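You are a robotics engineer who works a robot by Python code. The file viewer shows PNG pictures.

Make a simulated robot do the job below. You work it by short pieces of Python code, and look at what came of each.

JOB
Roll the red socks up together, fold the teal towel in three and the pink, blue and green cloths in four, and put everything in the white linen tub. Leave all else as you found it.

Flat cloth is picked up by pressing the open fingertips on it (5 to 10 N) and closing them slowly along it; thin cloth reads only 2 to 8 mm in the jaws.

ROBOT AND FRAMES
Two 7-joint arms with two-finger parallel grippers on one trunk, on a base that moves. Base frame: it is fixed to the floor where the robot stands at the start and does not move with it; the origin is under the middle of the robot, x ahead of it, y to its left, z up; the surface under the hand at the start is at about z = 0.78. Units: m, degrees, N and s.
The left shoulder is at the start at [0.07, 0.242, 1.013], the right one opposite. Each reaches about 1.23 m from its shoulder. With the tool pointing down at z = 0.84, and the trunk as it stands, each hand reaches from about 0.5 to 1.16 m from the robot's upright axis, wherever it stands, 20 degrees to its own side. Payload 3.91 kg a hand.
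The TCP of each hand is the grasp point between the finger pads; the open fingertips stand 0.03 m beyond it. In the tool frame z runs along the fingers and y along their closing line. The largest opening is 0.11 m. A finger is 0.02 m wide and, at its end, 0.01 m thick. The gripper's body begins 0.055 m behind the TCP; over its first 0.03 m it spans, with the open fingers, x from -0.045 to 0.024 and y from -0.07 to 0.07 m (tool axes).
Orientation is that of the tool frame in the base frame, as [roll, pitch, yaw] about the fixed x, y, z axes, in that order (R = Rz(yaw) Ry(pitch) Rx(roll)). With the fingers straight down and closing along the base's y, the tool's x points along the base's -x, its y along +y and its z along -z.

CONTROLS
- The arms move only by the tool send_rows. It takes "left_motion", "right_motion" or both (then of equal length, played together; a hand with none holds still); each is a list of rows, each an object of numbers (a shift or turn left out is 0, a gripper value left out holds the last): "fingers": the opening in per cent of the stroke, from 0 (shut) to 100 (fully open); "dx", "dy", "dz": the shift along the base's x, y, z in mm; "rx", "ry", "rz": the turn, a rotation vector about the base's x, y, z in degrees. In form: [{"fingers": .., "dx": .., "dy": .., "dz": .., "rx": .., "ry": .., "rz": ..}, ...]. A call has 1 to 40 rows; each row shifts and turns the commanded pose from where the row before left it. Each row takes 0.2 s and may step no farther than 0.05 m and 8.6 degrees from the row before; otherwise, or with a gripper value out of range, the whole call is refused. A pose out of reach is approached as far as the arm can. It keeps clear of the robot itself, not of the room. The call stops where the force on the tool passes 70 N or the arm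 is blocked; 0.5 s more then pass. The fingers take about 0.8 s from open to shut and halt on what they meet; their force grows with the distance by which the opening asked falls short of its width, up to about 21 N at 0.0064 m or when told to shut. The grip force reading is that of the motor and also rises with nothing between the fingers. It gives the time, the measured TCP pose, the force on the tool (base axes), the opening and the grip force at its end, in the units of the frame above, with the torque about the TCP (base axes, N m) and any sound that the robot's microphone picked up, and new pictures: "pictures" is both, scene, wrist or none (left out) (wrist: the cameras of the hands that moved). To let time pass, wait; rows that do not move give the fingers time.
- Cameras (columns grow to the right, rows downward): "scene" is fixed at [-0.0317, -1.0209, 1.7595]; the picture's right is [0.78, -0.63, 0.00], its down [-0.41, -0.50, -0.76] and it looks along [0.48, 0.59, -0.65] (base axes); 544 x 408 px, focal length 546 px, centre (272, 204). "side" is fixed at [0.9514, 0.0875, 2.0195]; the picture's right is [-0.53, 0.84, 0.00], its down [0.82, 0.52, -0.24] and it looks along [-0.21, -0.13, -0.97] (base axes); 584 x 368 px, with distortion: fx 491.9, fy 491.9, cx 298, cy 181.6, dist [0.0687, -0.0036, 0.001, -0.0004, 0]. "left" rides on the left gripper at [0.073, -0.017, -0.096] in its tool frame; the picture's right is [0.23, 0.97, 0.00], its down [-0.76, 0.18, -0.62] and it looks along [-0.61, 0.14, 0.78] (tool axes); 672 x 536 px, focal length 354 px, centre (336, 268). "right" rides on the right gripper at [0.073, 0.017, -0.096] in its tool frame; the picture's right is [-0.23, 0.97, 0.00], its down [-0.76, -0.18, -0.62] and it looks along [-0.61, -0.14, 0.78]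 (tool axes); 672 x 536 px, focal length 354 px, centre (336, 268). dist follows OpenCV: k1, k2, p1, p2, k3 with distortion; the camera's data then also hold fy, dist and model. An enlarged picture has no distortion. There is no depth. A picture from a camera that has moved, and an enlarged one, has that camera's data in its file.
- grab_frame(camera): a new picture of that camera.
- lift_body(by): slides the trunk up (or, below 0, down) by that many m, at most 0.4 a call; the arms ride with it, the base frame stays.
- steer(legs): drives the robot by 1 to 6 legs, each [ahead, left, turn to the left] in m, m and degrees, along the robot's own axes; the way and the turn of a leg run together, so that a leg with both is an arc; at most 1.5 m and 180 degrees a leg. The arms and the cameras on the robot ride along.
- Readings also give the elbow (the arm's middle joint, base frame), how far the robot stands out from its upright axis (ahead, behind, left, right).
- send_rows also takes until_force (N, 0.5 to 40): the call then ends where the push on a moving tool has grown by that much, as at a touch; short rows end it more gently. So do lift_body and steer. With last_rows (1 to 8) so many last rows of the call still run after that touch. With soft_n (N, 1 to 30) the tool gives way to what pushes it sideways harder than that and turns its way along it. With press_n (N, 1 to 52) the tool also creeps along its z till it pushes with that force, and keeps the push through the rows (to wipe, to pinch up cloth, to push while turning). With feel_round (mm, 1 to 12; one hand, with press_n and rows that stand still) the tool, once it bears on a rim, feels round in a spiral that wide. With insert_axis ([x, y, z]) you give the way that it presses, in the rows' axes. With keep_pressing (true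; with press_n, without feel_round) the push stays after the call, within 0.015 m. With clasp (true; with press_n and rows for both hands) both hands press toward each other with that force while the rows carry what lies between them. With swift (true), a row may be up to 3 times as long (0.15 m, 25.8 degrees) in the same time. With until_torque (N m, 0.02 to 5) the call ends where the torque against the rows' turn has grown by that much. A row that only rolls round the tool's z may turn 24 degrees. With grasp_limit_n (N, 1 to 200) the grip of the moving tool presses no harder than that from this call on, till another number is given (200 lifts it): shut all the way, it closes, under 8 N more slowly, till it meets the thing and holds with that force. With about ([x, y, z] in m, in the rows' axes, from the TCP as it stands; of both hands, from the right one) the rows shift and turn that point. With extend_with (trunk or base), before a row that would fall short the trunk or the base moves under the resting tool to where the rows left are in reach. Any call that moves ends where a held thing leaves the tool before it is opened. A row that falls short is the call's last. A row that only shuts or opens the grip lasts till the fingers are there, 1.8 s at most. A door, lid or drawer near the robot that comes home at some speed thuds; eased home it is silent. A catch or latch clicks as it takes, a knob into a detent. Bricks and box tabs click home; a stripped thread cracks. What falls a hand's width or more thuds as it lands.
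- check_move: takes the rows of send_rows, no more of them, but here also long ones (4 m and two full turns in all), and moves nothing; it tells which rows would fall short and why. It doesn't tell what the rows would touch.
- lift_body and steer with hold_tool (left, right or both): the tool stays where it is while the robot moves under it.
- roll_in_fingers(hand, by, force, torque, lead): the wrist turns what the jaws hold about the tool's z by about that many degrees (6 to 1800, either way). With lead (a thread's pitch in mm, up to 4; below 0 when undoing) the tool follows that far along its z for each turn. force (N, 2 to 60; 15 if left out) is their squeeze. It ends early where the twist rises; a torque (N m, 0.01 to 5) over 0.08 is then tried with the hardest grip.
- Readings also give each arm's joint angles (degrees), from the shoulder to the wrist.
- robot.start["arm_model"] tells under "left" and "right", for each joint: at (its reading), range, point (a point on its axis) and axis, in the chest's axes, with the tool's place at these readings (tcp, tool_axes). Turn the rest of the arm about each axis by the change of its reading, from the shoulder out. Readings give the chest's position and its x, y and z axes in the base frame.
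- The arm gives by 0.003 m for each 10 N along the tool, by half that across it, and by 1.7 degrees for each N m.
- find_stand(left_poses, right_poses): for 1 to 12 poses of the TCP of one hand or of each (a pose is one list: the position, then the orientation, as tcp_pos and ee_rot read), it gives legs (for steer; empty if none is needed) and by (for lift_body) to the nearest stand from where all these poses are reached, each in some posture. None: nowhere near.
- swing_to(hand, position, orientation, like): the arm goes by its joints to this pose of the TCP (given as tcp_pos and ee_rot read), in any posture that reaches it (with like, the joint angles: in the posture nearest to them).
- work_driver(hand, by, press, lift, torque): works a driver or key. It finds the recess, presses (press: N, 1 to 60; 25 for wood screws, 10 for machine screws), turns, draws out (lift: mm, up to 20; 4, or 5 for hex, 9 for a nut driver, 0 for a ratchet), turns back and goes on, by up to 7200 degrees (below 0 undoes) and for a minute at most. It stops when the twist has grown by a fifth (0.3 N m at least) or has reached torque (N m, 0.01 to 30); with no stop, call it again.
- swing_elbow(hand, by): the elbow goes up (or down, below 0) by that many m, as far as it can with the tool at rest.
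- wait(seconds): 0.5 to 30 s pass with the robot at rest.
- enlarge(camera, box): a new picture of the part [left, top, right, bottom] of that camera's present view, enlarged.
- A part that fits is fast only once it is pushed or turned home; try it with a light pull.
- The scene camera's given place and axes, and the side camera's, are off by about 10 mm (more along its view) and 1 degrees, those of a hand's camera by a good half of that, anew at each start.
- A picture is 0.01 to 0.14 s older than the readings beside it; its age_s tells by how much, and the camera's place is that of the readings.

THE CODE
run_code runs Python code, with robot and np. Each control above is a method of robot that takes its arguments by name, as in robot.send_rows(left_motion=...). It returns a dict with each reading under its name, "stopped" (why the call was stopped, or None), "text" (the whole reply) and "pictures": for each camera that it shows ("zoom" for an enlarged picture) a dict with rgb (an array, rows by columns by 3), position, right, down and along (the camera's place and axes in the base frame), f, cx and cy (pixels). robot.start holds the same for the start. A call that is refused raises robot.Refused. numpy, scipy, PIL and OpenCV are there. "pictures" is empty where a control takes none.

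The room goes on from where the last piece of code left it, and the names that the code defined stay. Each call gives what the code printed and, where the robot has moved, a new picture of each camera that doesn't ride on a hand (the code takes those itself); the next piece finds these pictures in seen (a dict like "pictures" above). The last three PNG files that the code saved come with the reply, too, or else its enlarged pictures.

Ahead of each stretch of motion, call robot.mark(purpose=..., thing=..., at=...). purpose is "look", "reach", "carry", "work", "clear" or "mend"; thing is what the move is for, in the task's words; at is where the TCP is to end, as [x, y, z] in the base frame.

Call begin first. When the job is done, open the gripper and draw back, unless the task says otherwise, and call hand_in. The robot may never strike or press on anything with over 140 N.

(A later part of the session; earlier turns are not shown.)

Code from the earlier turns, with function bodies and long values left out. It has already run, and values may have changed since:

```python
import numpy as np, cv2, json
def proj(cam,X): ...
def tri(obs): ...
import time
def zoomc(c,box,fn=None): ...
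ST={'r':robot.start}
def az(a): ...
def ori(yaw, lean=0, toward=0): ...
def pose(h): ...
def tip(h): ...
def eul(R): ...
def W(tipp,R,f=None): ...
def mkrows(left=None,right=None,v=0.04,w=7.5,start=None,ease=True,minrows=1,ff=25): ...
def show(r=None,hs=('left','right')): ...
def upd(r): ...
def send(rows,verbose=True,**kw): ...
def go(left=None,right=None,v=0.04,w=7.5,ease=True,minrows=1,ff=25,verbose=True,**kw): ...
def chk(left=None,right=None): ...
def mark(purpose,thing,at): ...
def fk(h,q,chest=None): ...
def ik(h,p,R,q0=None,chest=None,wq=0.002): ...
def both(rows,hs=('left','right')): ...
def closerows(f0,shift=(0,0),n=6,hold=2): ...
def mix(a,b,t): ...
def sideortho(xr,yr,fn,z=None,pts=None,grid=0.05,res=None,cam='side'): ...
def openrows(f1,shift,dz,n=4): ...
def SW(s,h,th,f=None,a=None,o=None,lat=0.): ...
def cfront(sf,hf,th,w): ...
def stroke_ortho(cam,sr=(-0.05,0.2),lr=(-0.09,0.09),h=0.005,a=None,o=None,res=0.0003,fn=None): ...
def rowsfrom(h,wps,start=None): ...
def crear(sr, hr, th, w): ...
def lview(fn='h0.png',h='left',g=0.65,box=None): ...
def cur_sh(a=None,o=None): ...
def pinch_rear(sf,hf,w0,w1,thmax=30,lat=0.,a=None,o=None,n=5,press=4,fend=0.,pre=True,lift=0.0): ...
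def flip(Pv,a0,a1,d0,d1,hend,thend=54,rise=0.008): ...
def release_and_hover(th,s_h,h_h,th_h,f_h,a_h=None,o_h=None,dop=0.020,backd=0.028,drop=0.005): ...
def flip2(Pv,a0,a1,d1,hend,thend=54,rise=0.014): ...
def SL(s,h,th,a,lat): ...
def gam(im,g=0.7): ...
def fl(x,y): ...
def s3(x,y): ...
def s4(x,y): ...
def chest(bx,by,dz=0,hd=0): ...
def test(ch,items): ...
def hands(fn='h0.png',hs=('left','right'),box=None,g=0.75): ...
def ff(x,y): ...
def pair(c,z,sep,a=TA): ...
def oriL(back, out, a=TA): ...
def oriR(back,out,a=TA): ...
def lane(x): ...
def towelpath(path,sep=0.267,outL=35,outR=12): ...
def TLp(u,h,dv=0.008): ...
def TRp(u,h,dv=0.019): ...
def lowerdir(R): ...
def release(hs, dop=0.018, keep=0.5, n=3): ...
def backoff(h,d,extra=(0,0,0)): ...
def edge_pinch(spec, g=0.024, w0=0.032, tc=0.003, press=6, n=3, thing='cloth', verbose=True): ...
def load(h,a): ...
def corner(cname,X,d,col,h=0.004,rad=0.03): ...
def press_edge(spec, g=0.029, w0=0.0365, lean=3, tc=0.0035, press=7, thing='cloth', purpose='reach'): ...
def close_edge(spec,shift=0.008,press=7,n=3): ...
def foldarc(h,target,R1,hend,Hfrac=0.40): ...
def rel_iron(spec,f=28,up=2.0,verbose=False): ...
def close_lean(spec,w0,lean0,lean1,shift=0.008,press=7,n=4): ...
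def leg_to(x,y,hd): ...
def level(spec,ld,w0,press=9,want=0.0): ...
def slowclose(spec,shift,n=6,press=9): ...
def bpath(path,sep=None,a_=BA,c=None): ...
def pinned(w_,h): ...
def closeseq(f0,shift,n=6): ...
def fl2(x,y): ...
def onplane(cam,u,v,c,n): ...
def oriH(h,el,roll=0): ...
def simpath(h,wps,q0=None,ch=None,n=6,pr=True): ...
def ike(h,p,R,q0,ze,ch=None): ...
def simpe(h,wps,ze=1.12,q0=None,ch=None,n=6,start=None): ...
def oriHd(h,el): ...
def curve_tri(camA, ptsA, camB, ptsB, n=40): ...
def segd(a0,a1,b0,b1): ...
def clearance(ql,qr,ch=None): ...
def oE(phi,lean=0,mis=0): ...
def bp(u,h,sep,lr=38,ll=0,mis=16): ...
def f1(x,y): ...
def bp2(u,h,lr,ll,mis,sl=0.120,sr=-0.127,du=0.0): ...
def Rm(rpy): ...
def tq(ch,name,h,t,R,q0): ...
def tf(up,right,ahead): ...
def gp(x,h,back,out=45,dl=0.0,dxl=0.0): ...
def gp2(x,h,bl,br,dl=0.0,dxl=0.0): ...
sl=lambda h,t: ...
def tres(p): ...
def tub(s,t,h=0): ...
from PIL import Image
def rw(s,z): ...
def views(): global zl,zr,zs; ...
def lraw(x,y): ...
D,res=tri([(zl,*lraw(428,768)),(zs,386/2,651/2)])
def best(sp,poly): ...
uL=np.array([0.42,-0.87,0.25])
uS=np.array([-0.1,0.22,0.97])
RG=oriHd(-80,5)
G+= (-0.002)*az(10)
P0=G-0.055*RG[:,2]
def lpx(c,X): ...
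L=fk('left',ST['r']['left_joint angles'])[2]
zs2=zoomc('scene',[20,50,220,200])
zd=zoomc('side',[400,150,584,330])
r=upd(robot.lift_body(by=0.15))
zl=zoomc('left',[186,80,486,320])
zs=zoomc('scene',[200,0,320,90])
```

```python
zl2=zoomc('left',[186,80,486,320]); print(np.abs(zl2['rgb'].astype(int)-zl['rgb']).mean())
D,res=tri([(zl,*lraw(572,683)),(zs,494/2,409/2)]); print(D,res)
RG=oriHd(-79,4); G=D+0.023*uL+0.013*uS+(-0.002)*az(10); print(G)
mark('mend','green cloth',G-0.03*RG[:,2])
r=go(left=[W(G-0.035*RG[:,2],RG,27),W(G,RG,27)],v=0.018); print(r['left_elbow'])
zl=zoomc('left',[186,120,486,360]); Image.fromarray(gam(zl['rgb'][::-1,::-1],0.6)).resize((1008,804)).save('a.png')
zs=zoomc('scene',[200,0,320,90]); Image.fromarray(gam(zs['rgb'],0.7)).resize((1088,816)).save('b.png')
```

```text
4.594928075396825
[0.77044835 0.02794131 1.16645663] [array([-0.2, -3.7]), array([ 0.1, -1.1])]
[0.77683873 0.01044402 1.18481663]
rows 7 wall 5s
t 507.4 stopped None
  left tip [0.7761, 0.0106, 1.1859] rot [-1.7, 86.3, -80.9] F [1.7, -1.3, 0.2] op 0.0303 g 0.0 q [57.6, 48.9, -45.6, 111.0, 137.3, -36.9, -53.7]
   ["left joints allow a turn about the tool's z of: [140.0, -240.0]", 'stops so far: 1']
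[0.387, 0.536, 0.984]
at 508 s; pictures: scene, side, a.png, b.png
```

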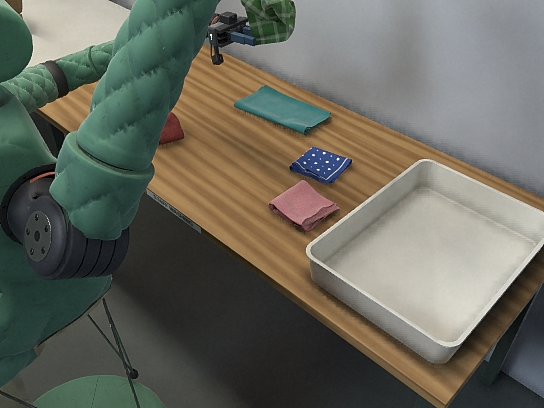

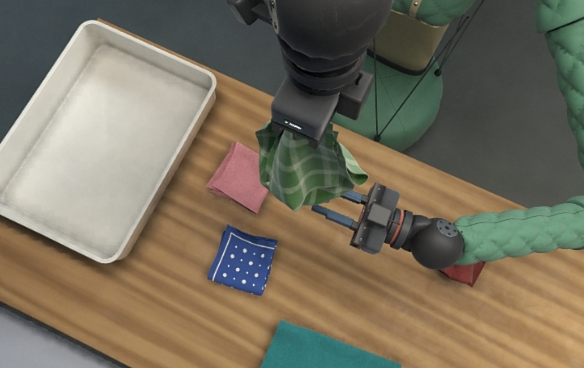

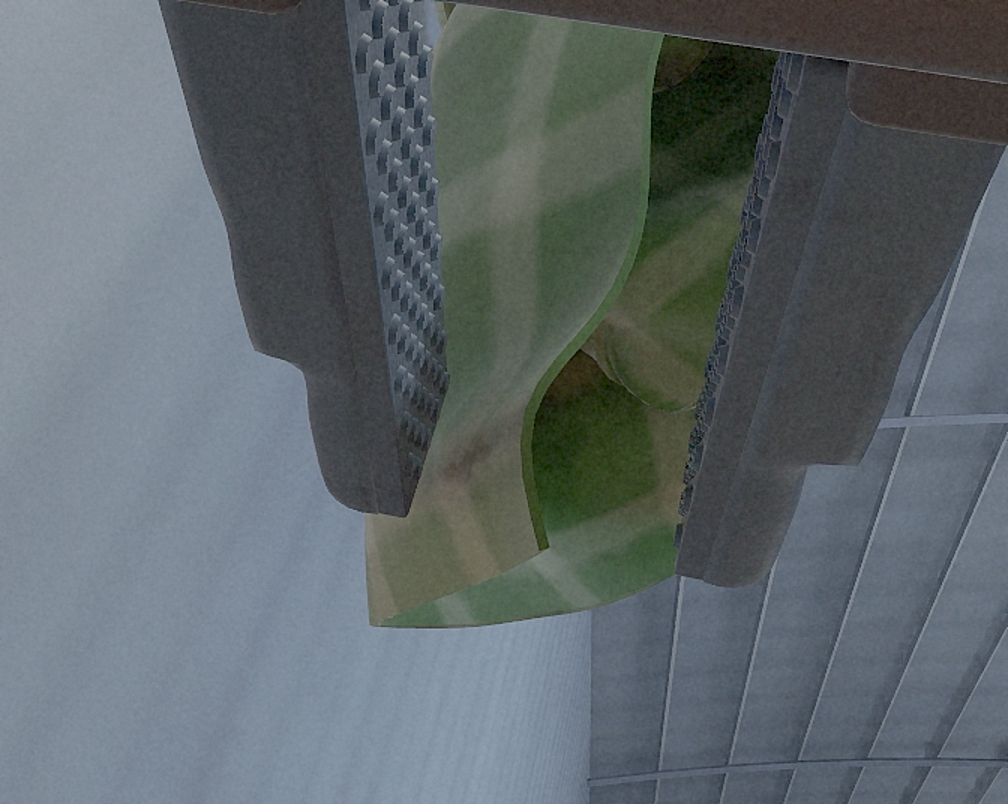

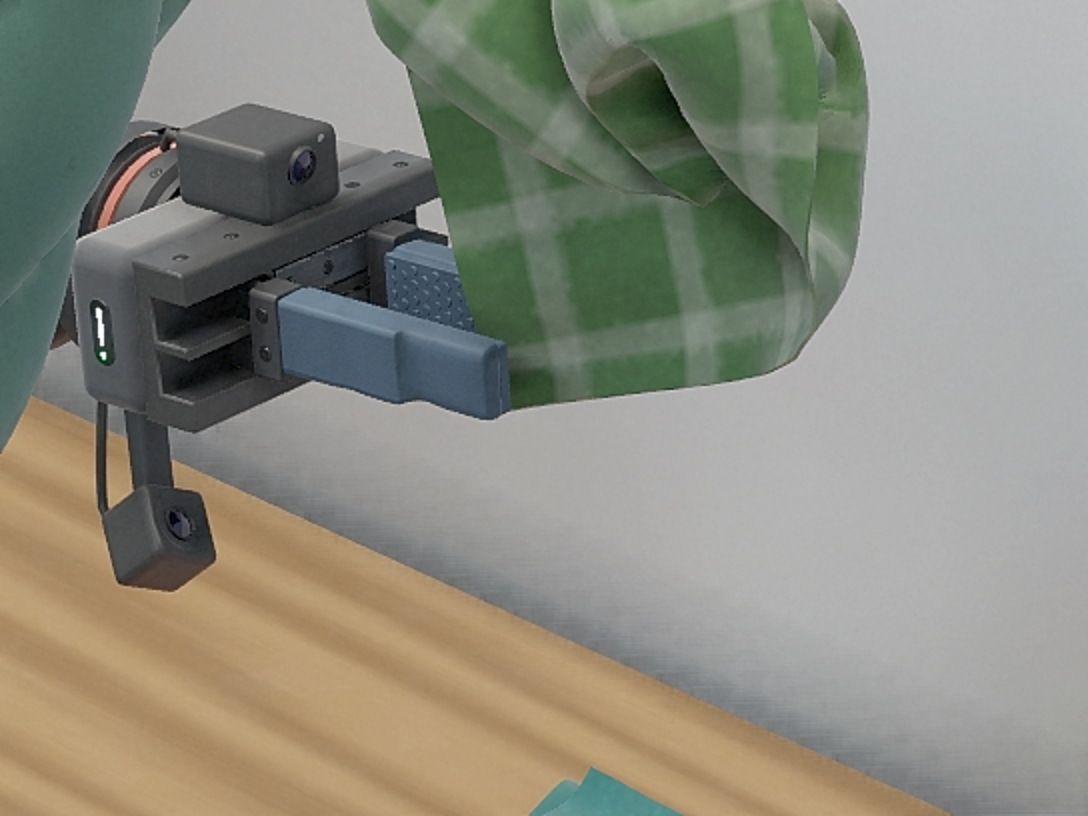

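```python
mark('mend','green cloth',pose('left')[0])
r=send({'left_motion':[dict(fingers=12.),dict(fingers=0.),dict(fingers=0.)]})
zl=zoomc('left',[186,120,486,360]); Image.fromarray(gam(zl['rgb'][::-1,::-1],0.6)).resize((1008,804)).save('a.png')
zs=zoomc('scene',[200,0,320,90]); Image.fromarray(gam(zs['rgb'],0.7)).resize((1088,816)).save('b.png')
T=np.array([0.74,0.13,1.42])
print('via tool down, CW')
q=simpath('left',[W((0.77,0.1,1.3),oriHd(-85,-45)),W(T,ori(-90)),W(T,ori(-135)),W(T,ori(-180)),W(T,oriH(0,-45)),W(T,oriH(0,-10))])
print('CCW')
q=simpath('left',[W((0.77,0.1,1.3),oriHd(-85,-45)),W(T,ori(-90)),W(T,ori(0)),W(T,ori(90)),W(T,oriH(-90,-45)),W(T,oriH(-80,-10))])
```

```text
rows 3 wall 15s
t 513.6 stopped None
  left tip [0.7755, 0.0109, 1.186] rot [3.4, 86.2, -75.6] F [1.8, -1.4, 0.1] op 0.0022 g 4.2 q [57.5, 49.0, -45.4, 111.2, 137.0, -36.6, -53.8]
   ["left joints allow a turn about the tool's z of: [140.0, -240.0]", 'stops so far: 1']
via tool down, CW
left [0.768 0.121 1.321] err 0.00 [93, 49, -61, 97, 123, -83, -33]
left [0.74 0.13 1.45] err 0.00 [128, 38, -93, 86, 119, -112, -41]
left [0.74 0.13 1.45] err 0.00 [128, 38, -93, 86, 119, -112, -86]
left [0.74 0.13 1.45] err 0.00 [128, 38, -93, 86, 119, -112, -131]
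left [0.719 0.13  1.441] err 0.00 [130, 50, -91, 111, 87, -85, -121]
left [0.71  0.13  1.425] err 0.00 [125, 57, -92, 127, 47, -72, -104]
CCW
left [0.768 0.121 1.321] err 0.00 [93, 49, -61, 97, 123, -83, -33]
left [0.74 0.13 1.45] err 0.00 [128, 38, -93, 86, 119, -112, -41]
left [0.74 0.13 1.45] err 0.00 [138, 37, -108, 86, 126, -105, 44]
left [0.74 0.13 1.45] err 0.00 [148, 32, -125, 86, 136, -97, 127]
left [0.74  0.151 1.441] err 0.00 [139, 49, -115, 89, 158, -77, 124]
left [0.735 0.159 1.425] err 0.00 [110, 62, -84, 101, 161, -51, 128]
at 514 s; pictures: scene, side, a.png, b.png
```

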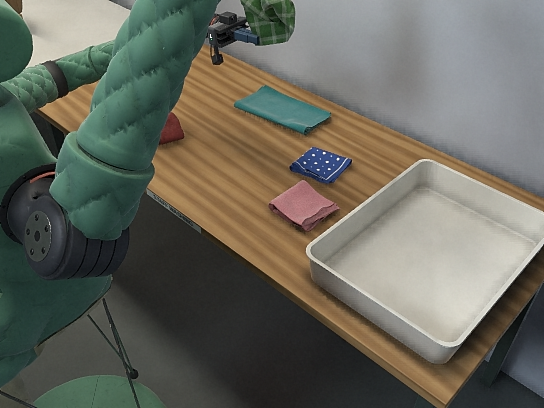

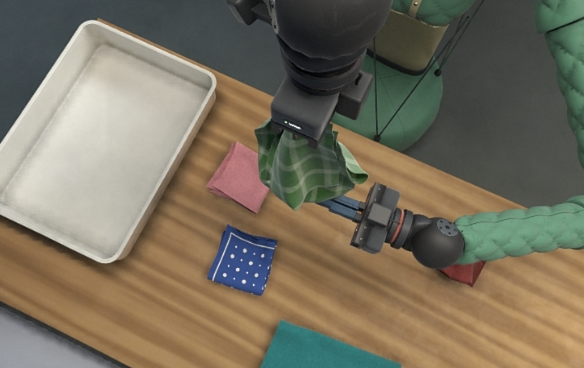

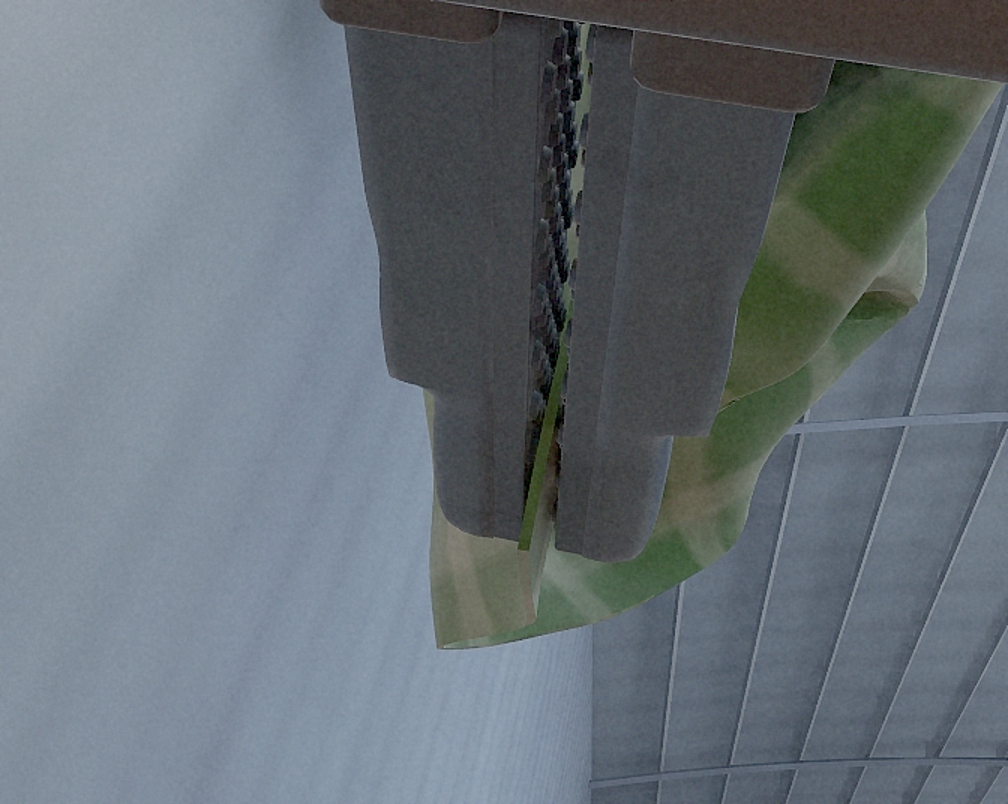

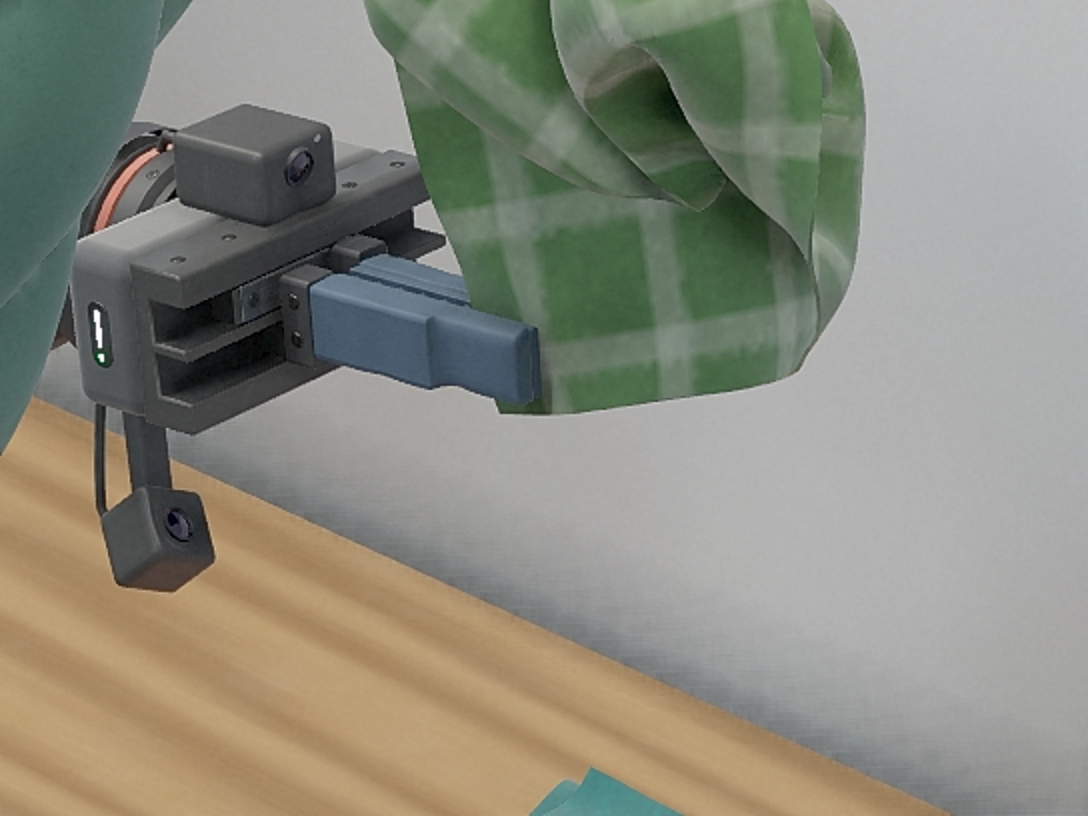

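```python
RRn=pose('right')[1]
wl=[W((0.772,0.10,1.215),oriHd(-85,-25),0),W((0.765,0.18,1.28),oriHd(-95,-60),0),W((0.755,0.21,1.37),oriH(55,-85),0),W((0.745,0.19,1.45),oriH(15,-55),0),W((0.74,0.15,1.50),oriH(0,-15),0)]
wr=[W((0.775,-0.035,1.455),RRn,0),W((0.765,-0.065,1.40),oriHd(93,-85),0),W((0.755,-0.06,1.32),oriHd(90,-65),0),W((0.745,-0.015,1.255),oriHd(88,-40),0),W((0.74,0.04,1.22),oriHd(85,-15),0)]
for a,b in zip(wl,wr): print(round(np.linalg.norm(a[0]+0.03*a[1][:,2]-b[0]-0.03*b[1][:,2]),3),end=' ')
print()
for k in range(1,6):
    ql=simpath('left',wl[:k],pr=False); qr=simpath('right',wr[:k],pr=False)
    print(np.round(ql).astype(int).tolist(),np.round(fk('left',ql)[2][3],2),np.round(qr).astype(int).tolist(),np.round(fk('right',qr)[2][3],2),round(clearance(ql,qr),3))
print(chk(wl,wr)['text'][:400])
```

```text
0.275 0.273 0.275 0.283 0.301 
[75, 54, -54, 103, 130, -66, -43] [0.39 0.57 1.1 ] [148, 10, -126, 73, -33, 90, 132] [ 0.42 -0.4   1.61] 0.365
[95, 50, -62, 92, 119, -101, -45] [0.43 0.54 1.21] [148, 15, -128, 80, -30, 85, 136] [ 0.42 -0.45  1.6 ] 0.326
[125, 45, -93, 90, 110, -112, -81] [0.4  0.5  1.39] [144, 25, -126, 94, -27, 63, 139] [ 0.44 -0.54  1.55] 0.307
[130, 48, -88, 102, 90, -100, -117] [0.36 0.52 1.41] [133, 34, -120, 105, -24, 37, 135] [ 0.48 -0.61  1.47] 0.339
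[128, 55, -85, 119, 60, -75, -115] [0.32 0.57 1.37] [113, 38, -105, 112, -21, 14, 125] [ 0.55 -0.64  1.33] 0.351
check 26 every row is in reach
every row is in reach
at 514 s; pictures: scene, side
```

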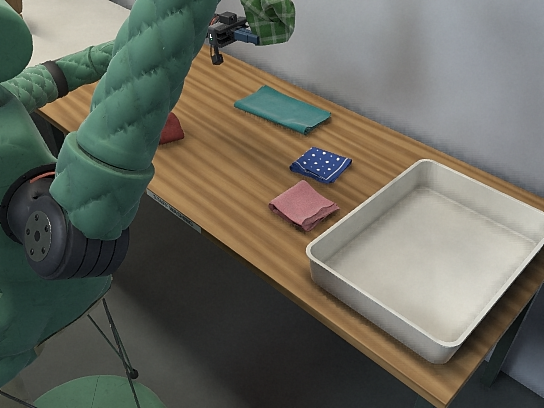

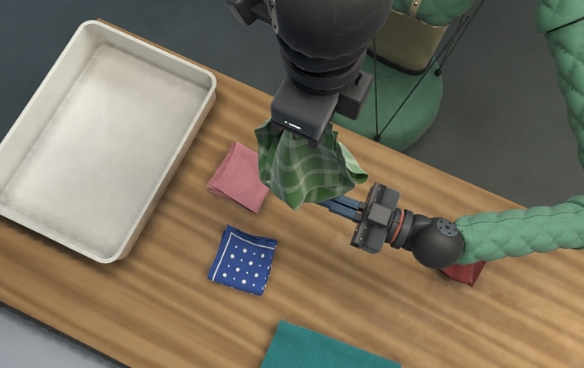

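```python
wr[3]=W((0.745,-0.015,1.255),oriHd(92,-40),0); wr[4]=W((0.74,0.04,1.22),oriHd(95,-18),0)
mark('mend','green cloth',wl[2][0])
r=go(left=wl[:3],right=wr[:3],v=0.035); print(r['left_elbow'],r['right_elbow'])
hands('a.png')
```

```text
rows 17 wall 24s
t 517.7 stopped None
  left tip [0.7559, 0.2097, 1.3695] rot [180.0, -4.8, 54.8] F [-0.3, 0.4, -0.3] op 0.0022 g 4.2 q [123.2, 45.1, -89.4, 90.8, 109.5, -113.7, -79.8]
  right tip [0.7548, -0.0604, 1.3196] rot [-179.9, 24.7, -90.1] F [0.8, 0.4, -0.9] op 0.0033 g 21.4 q [142.3, 27.1, -122.0, 95.5, -31.0, 64.4, 142.4]
   ["left joints allow a turn about the tool's z of: [90.0, -260.0]", "right joints allow a turn about the tool's z of: [50.0, -340.0]", 'stops so far: 1']
[0.4, 0.503, 1.387] [0.441, -0.557, 1.544]
at 519 s; pictures: scene, side, a.png
```

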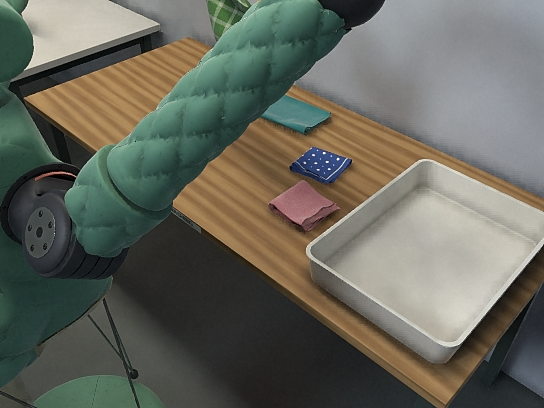

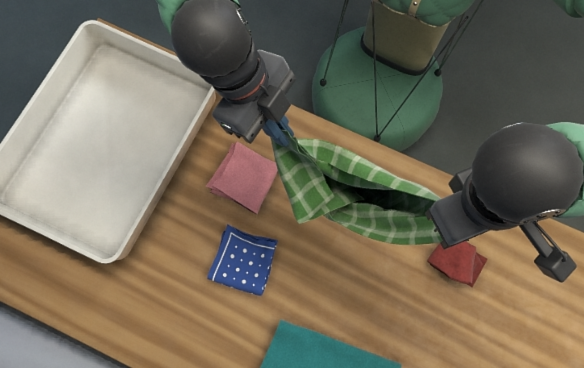

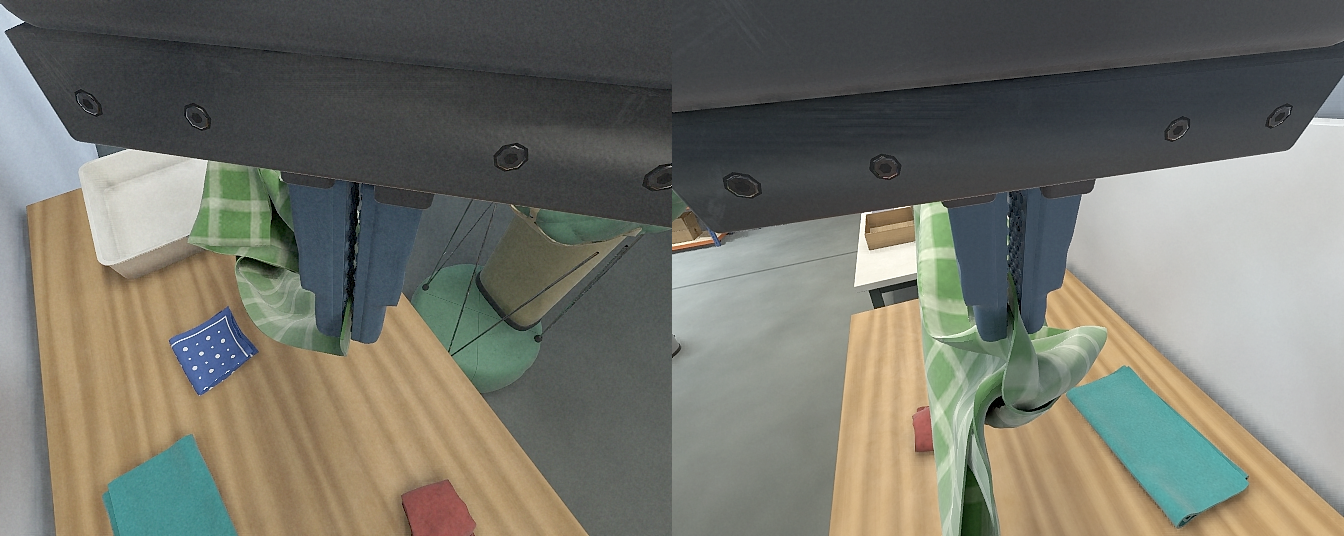

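```python
mark('mend','green cloth',wl[4][0])
r=go(left=wl[3:],right=wr[3:],v=0.03); print(r['left_elbow'],r['right_elbow'])
hands('b.png')
RR=oriHd(95,-18)
mark('clear','green cloth',W((0.745,-0.01,1.225),RR)[0])
r=send({'right_motion':[dict(fingers=14.),dict(fingers=28.),dict(fingers=28.,dy=-8),dict(dy=-16,dx=2,dz=2),dict(dy=-18,dx=2,dz=2),dict(dy=-8,dx=1,dz=1)]})
time.sleep(2.5)
hands('a.png')
```

```text
rows 14 wall 15s
t 522.3 stopped None
  left tip [0.739, 0.15, 1.5006] rot [179.3, -75.0, 0.6] F [-1.1, -2.3, 0.9] op 0.0022 g 4.3 q [134.0, 55.8, -91.6, 119.6, 61.6, -72.3, -113.3]
  right tip [0.7401, 0.0401, 1.2205] rot [-179.2, 72.1, -84.0] F [0.8, 0.2, -0.6] op 0.0033 g 20.7 q [109.5, 37.6, -100.2, 107.3, -19.8, 27.6, 119.9]
   ["left joints allow a turn about the tool's z of: [60.0, -330.0]", "right joints allow a turn about the tool's z of: [110.0, -330.0]", 'stops so far: 1']
[0.296, 0.567, 1.396] [0.554, -0.632, 1.308]
rows 6 wall 5s
t 524.8 stopped None
  right tip [0.7448, -0.0092, 1.2255] rot [-179.6, 72.0, -84.4] F [0.7, 0.6, -0.5] op 0.0303 g 0.0 q [109.6, 42.2, -99.8, 108.1, -19.3, 31.4, 118.9]
   ["right joints allow a turn about the tool's z of: [110.0, -330.0]", 'stops so far: 1']
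at 529 s; pictures: scene, side, b.png, a.png
```

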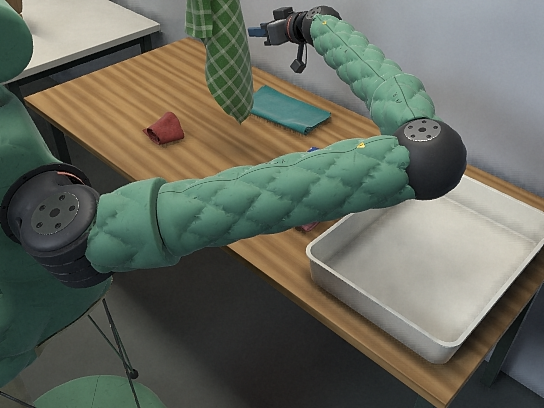

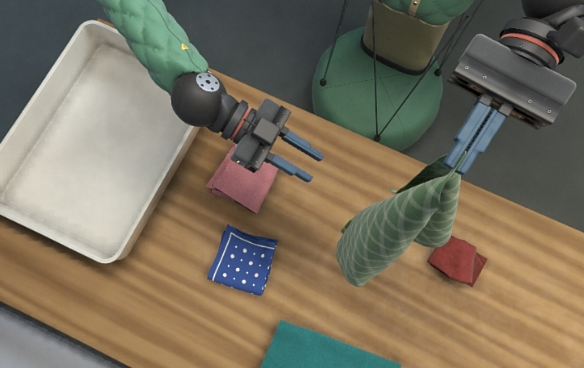

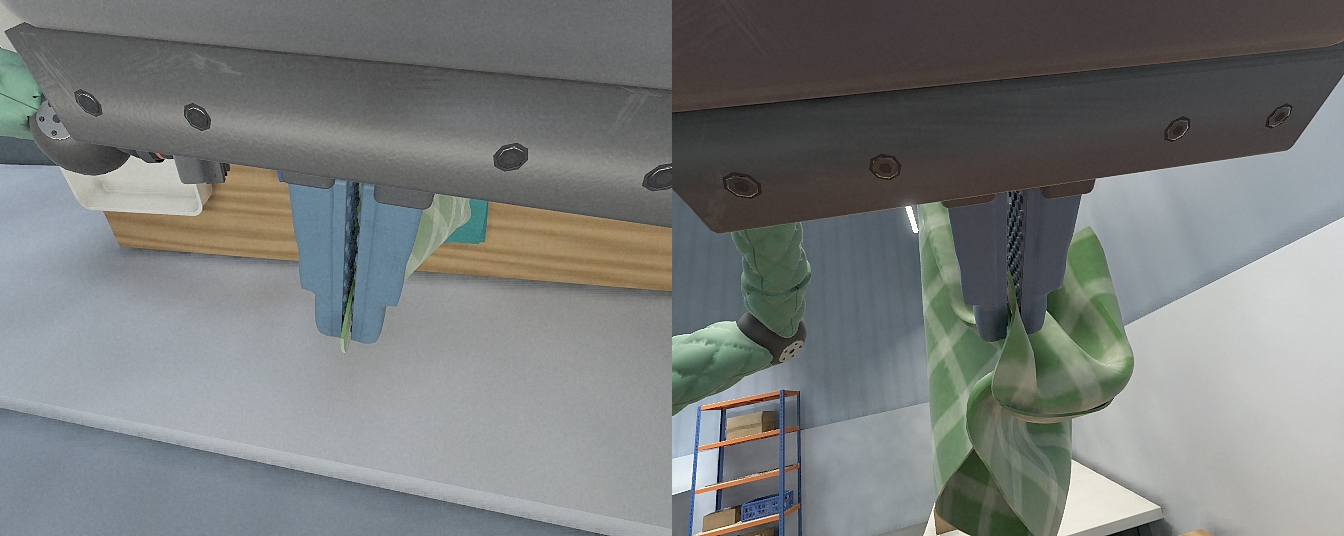

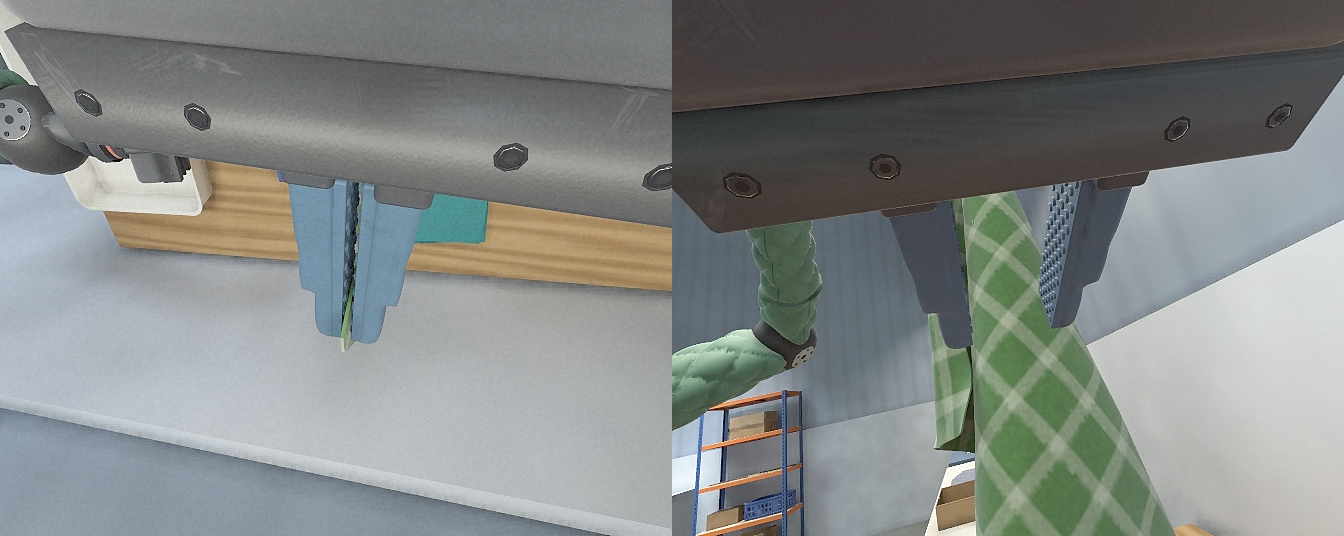

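```python
zr=zoomc('right',[260,0,500,260]); Image.fromarray(gam(zr['rgb'][::-1,::-1],0.6)).resize((1008,804)).save('a.png')
zs=zoomc('scene',[140,0,310,130]); Image.fromarray(gam(zs['rgb'],0.7)).resize((1088,816)).save('b.png')
zd=zoomc('side',[300,140,520,300]); Image.fromarray(gam(zd['rgb'],0.7)).resize((1168,736)).save('c.png')
```

```text
at 531 s; pictures: a.png, b.png, c.png
```

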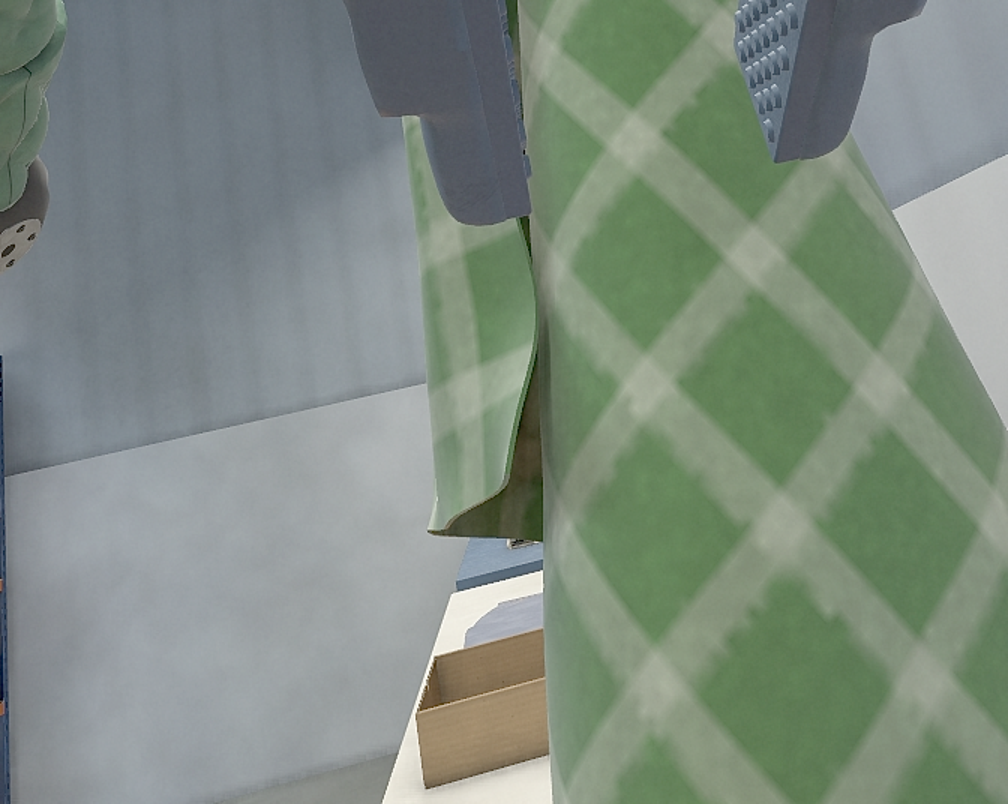

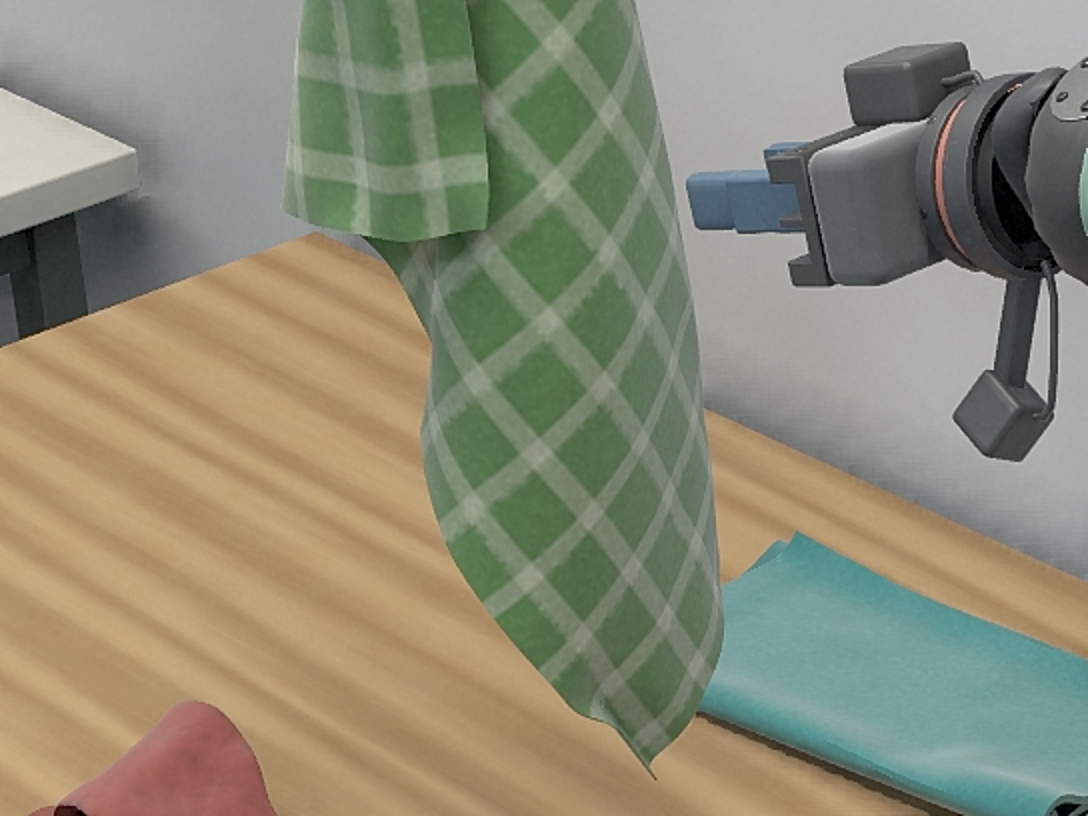

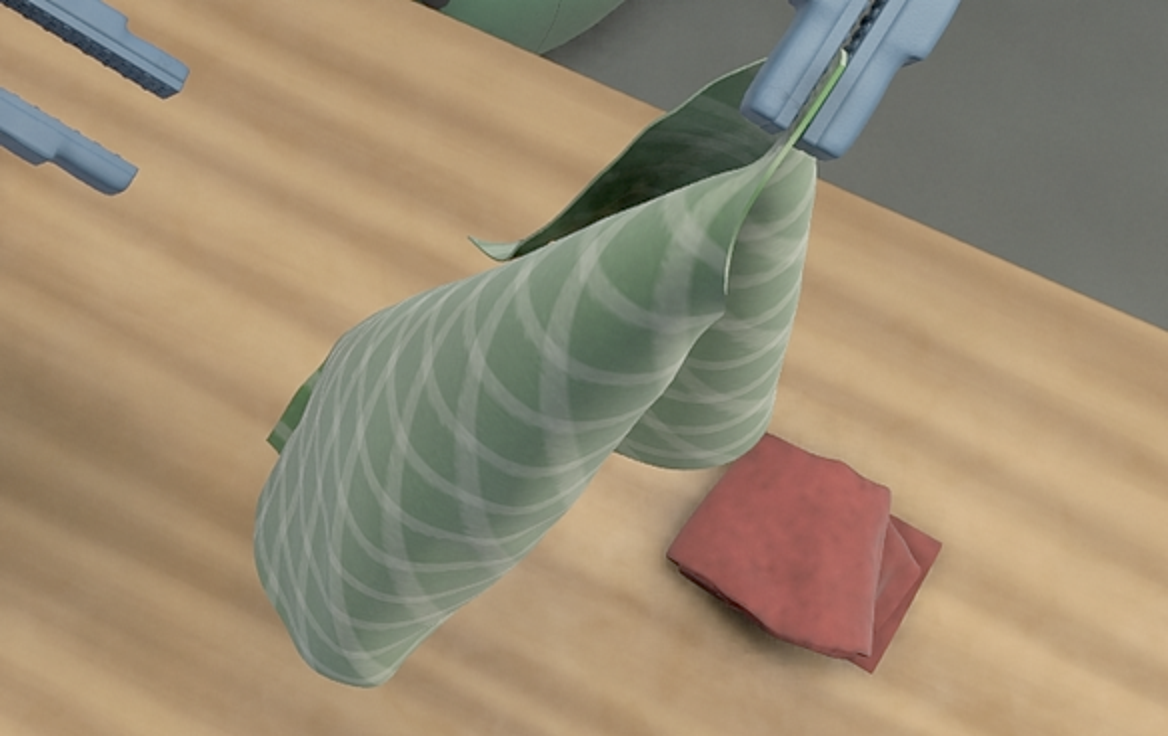

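```python
zr=zoomc('right',[330,40,450,190]); Image.fromarray(gam(zr['rgb'][::-1,::-1],0.6)).resize((1008,804)).save('a.png')
zs=zoomc('scene',[170,0,260,65]); Image.fromarray(gam(zs['rgb'],0.7)).resize((1088,816)).save('b.png')
zd=zoomc('side',[370,140,470,220]); Image.fromarray(gam(zd['rgb'],0.7)).resize((1168,736)).save('c.png')
```

```text
at 531 s; pictures: a.png, b.png, c.png
```

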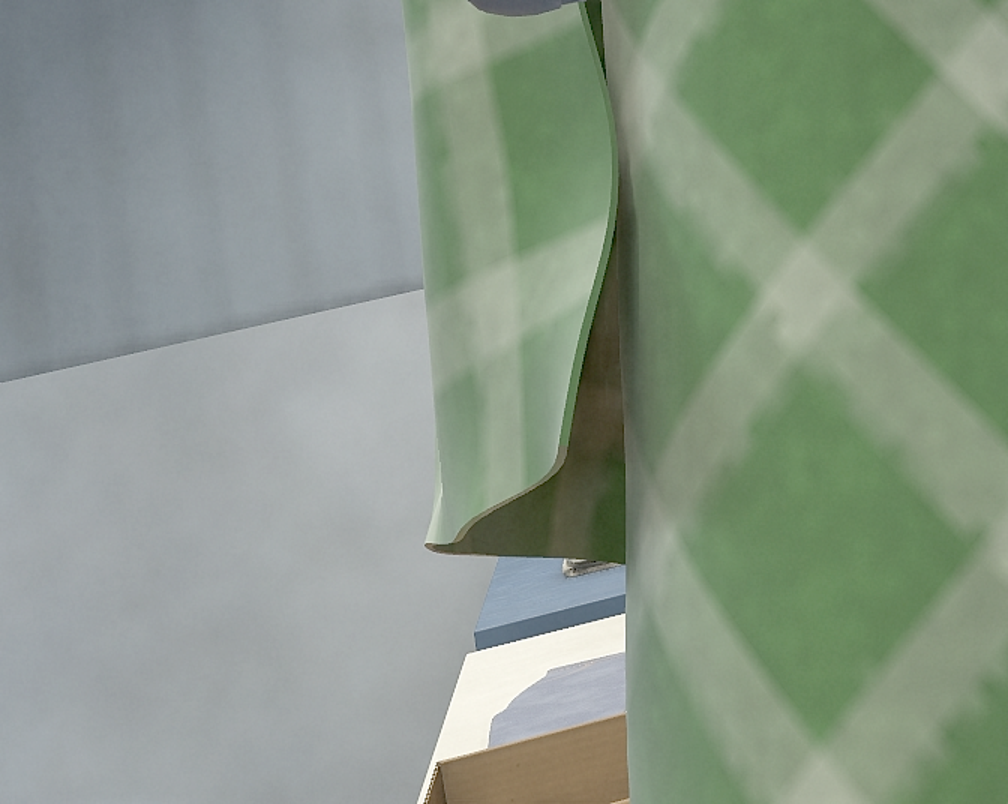

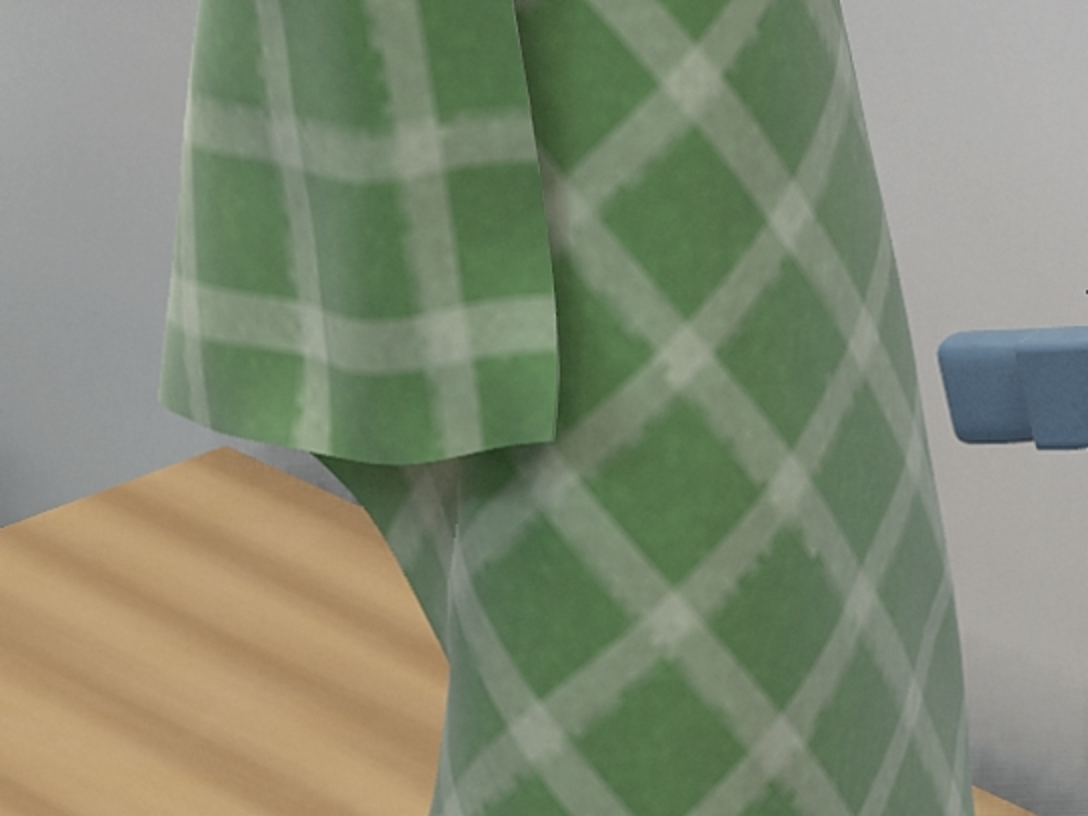

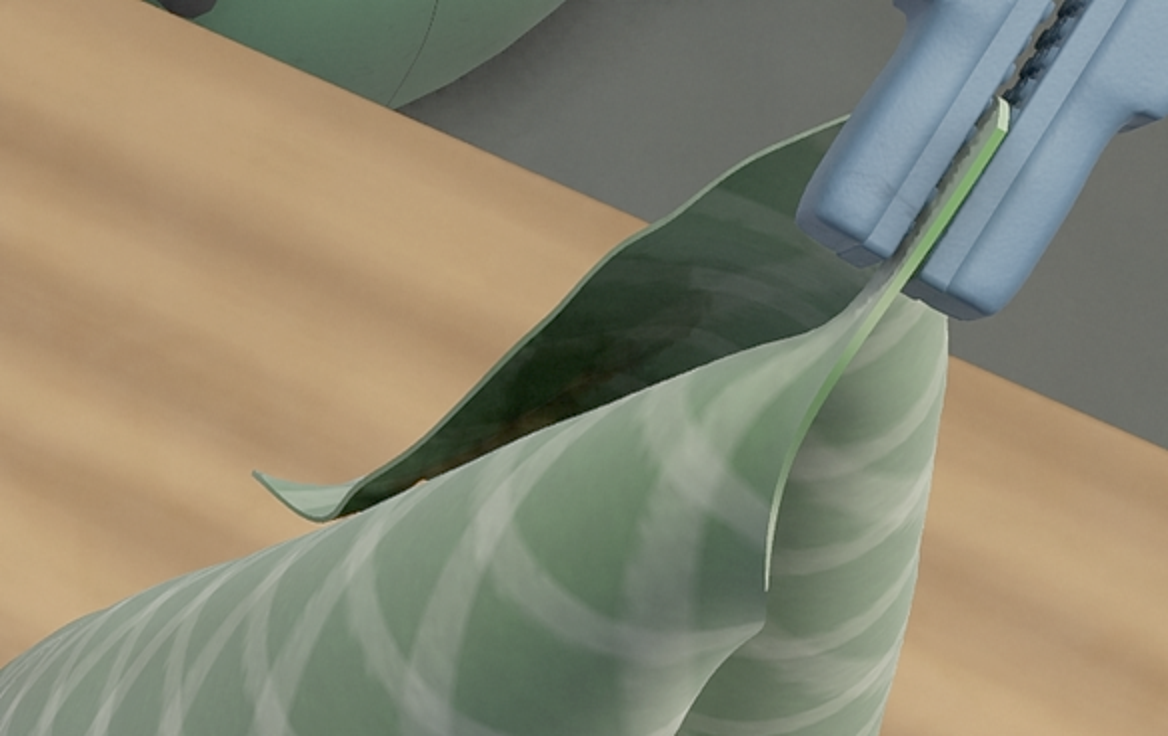

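```python
Cc,res=tri([(zr,*lraw(562,462)),(zs,555/2,440/2),(zd,254/2,473/2)]); print(Cc,res)
Cc2,res2=tri([(zr,*lraw(562,462)),(zs,555/2,440/2)]); print(Cc2,res2)
def best2(cs,sp,cl,poly,r0):
    out=[]; poly=np.array(poly,float)
    for a,b in zip(poly[:-1],poly[1:]):
        for t in np.linspace(0,1,15):
            p=a*(1-t)+b*t; X,rs=tri([(cl,*lraw(*p)),(cs,sp[0]/2,sp[1]/2)]); out.append((np.linalg.norm(rs[0]-r0),X,p))
    return min(out,key=lambda x:x[0])
lE=[(562,462),(548,478),(510,500),(470,522),(455,543),(428,546)]
sE=[(562,462),(575,400),(598,290),(613,215),(612,130),(598,55),(582,0)]
for sp in [(480,452),(400,463),(320,453),(205,422)]:
    o=best2(zs,sp,zr,lE,res2[0]); print('long',sp,round(o[0],1),np.round(o[1]-Cc2,3),np.round(o[2]))
for sp in [(559,370),(553,300),(548,220),(537,140)]:
    o=best2(zs,sp,zr,sE,res2[0]); print('short',sp,round(o[0],1),np.round(o[1]-Cc2,3),np.round(o[2]))
# main lobe: stripe crossings seen in both
for a,b in (((800,290),(688,360)),((800,290),(672,620)),((800,290),(795,215)),((800,290),(790,490)),((820,780),(672,620)),((820,780),(780,750))):
    X,rs=tri([(zr,*lraw(*a)),(zs,b[0]/2,b[1]/2)]); print(a,b,np.round(X-Cc2,3),np.round(rs[0]))
```

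```text
[0.70468693 0.10374075 1.17907876] [array([-3.5,  7.6]), array([-0.3,  3.6]), array([ 0.6, -0.6])]
[0.70449769 0.10374144 1.17914955] [array([-2.4,  7.8]), array([-0.7,  3.5])]
long (480, 452) 0.3 [-0.011  0.013 -0.004] [499. 506.]
long (400, 463) 0.1 [-0.022  0.026 -0.008] [436. 545.]
long (320, 453) 4.9 [-0.028  0.048 -0.011] [428. 546.]
long (205, 422) 4.2 [-0.036  0.082 -0.014] [428. 546.]
short (559, 370) 0.3 [0.005 0.004 0.013] [586. 345.]
short (553, 300) 0.8 [0.009 0.012 0.024] [608. 242.]
short (548, 220) 1.1 [0.012 0.016 0.039] [612. 130.]
short (537, 140) 1.3 [0.011 0.018 0.056] [585.  12.]
(800, 290) (688, 360) [ 0.032 -0.005  0.012] [ 0. -0.]
(800, 290) (672, 620) [ 0.018 -0.036 -0.007] [  66. -151.]
(800, 290) (795, 215) [ 0.042 -0.018  0.028] [-34. 100.]
(800, 290) (790, 490) [ 0.029 -0.05   0.007] [ 19. -47.]
(820, 780) (672, 620) [ 0.023 -0.008 -0.041] [  2. -10.]
(820, 780) (780, 750) [ 0.021 -0.054 -0.041] [  21. -108.]
at 531 s; pictures: none, as the robot has not moved
```

```python
uL=np.array([-0.63,0.74,-0.23]); uS=np.array([0.31,0.40,0.86])
best_=None
for rl in (162,198):
    R=oriH(112,-15,rl); print(rl,np.round(-R[:,0],2),np.round(R[:,1],2))
RG=min([oriH(112,-15,rl) for rl in (162,198)],key=lambda R:R[:,0]@uS)
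n=RG[:,1]*np.sign(RG[0,1])
G=Cc+0.021*uL+0.012*uS+0.002*n
for p in ([0,0,0],[-0.011,0.013,-0.004],[-0.022,0.026,-0.008],[0.005,0.004,0.013],[0.009,0.012,0.024],[0.032,-0.005,0.012],[0.023,-0.008,-0.041]):
    v=Cc+np.array(p)-G; print(p,'fwd %.3f up %.3f lat %.3f'%(v@RG[:,2],-v@RG[:,0],v@n))
wps=[W(G-0.075*RG[:,2],oriH(107,-16,180+0.6*((162 if np.allclose(RG,oriH(112,-15,162)) else 198)-180)),23),W(G-0.042*RG[:,2],RG,21)]
q=simpath('right',wps); print(np.round(fk('right',q)[2][3],2))
mark('mend','green cloth',G-0.03*RG[:,2])
r=go(right=wps,v=0.022); print(r['right_elbow'])
zr=zoomc('right',[196,60,496,300]); Image.fromarray(gam(zr['rgb'][::-1,::-1],0.6)).resize((1008,804)).save('a.png')
zs=zoomc('scene',[170,0,260,65]); Image.fromarray(gam(zs['rgb'],0.7)).resize((1088,816)).save('b.png')
zd=zoomc('side',[330,140,470,230]); Image.fromarray(gam(zd['rgb'],0.7)).resize((1168,736)).save('c.png')
print(lpx(zr,Cc),lpx(zr,G))
```

```text
162 [-0.38  0.11  0.92] [-0.85 -0.43 -0.3 ]
198 [0.19 0.34 0.92] [-0.91 -0.28  0.3 ]
[0, 0, 0] fwd -0.020 up -0.010 lat 0.003
[-0.011, 0.013, -0.004] fwd -0.004 up -0.012 lat -0.003
[-0.022, 0.026, -0.008] fwd 0.013 up -0.013 lat -0.008
[0.005, 0.004, 0.013] fwd -0.022 up 0.004 lat 0.004
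[0.009, 0.012, 0.024] fwd -0.019 up 0.018 lat 0.007
[0.032, -0.005, 0.012] fwd -0.039 up 0.005 lat 0.027
[0.023, -0.008, -0.041] fwd -0.025 up -0.046 lat 0.034
right [0.733 0.03  1.212] err 0.00 [104, 34, -97, 102, -13, 39, 119]
right [0.723 0.06  1.203] err 0.00 [102, 30, -97, 99, -10, 42, 122]
[ 0.6  -0.57  1.26]
rows 7 wall 4s
t 532.9 stopped None
  right tip [0.7121, 0.0863, 1.1949] rot [130.3, 66.7, -120.2] F [0.8, 0.3, -0.5] op 0.0244 g 0.0 q [103.0, 31.3, -96.6, 101.0, -9.8, 41.0, 122.4]
   ["right joints allow a turn about the tool's z of: [100.0, -330.0]", 'stops so far: 1']
[0.594, -0.578, 1.268]
[567. 409.] [531. 407.]
at 533 s; pictures: scene, side, a.png, b.png, c.png
```

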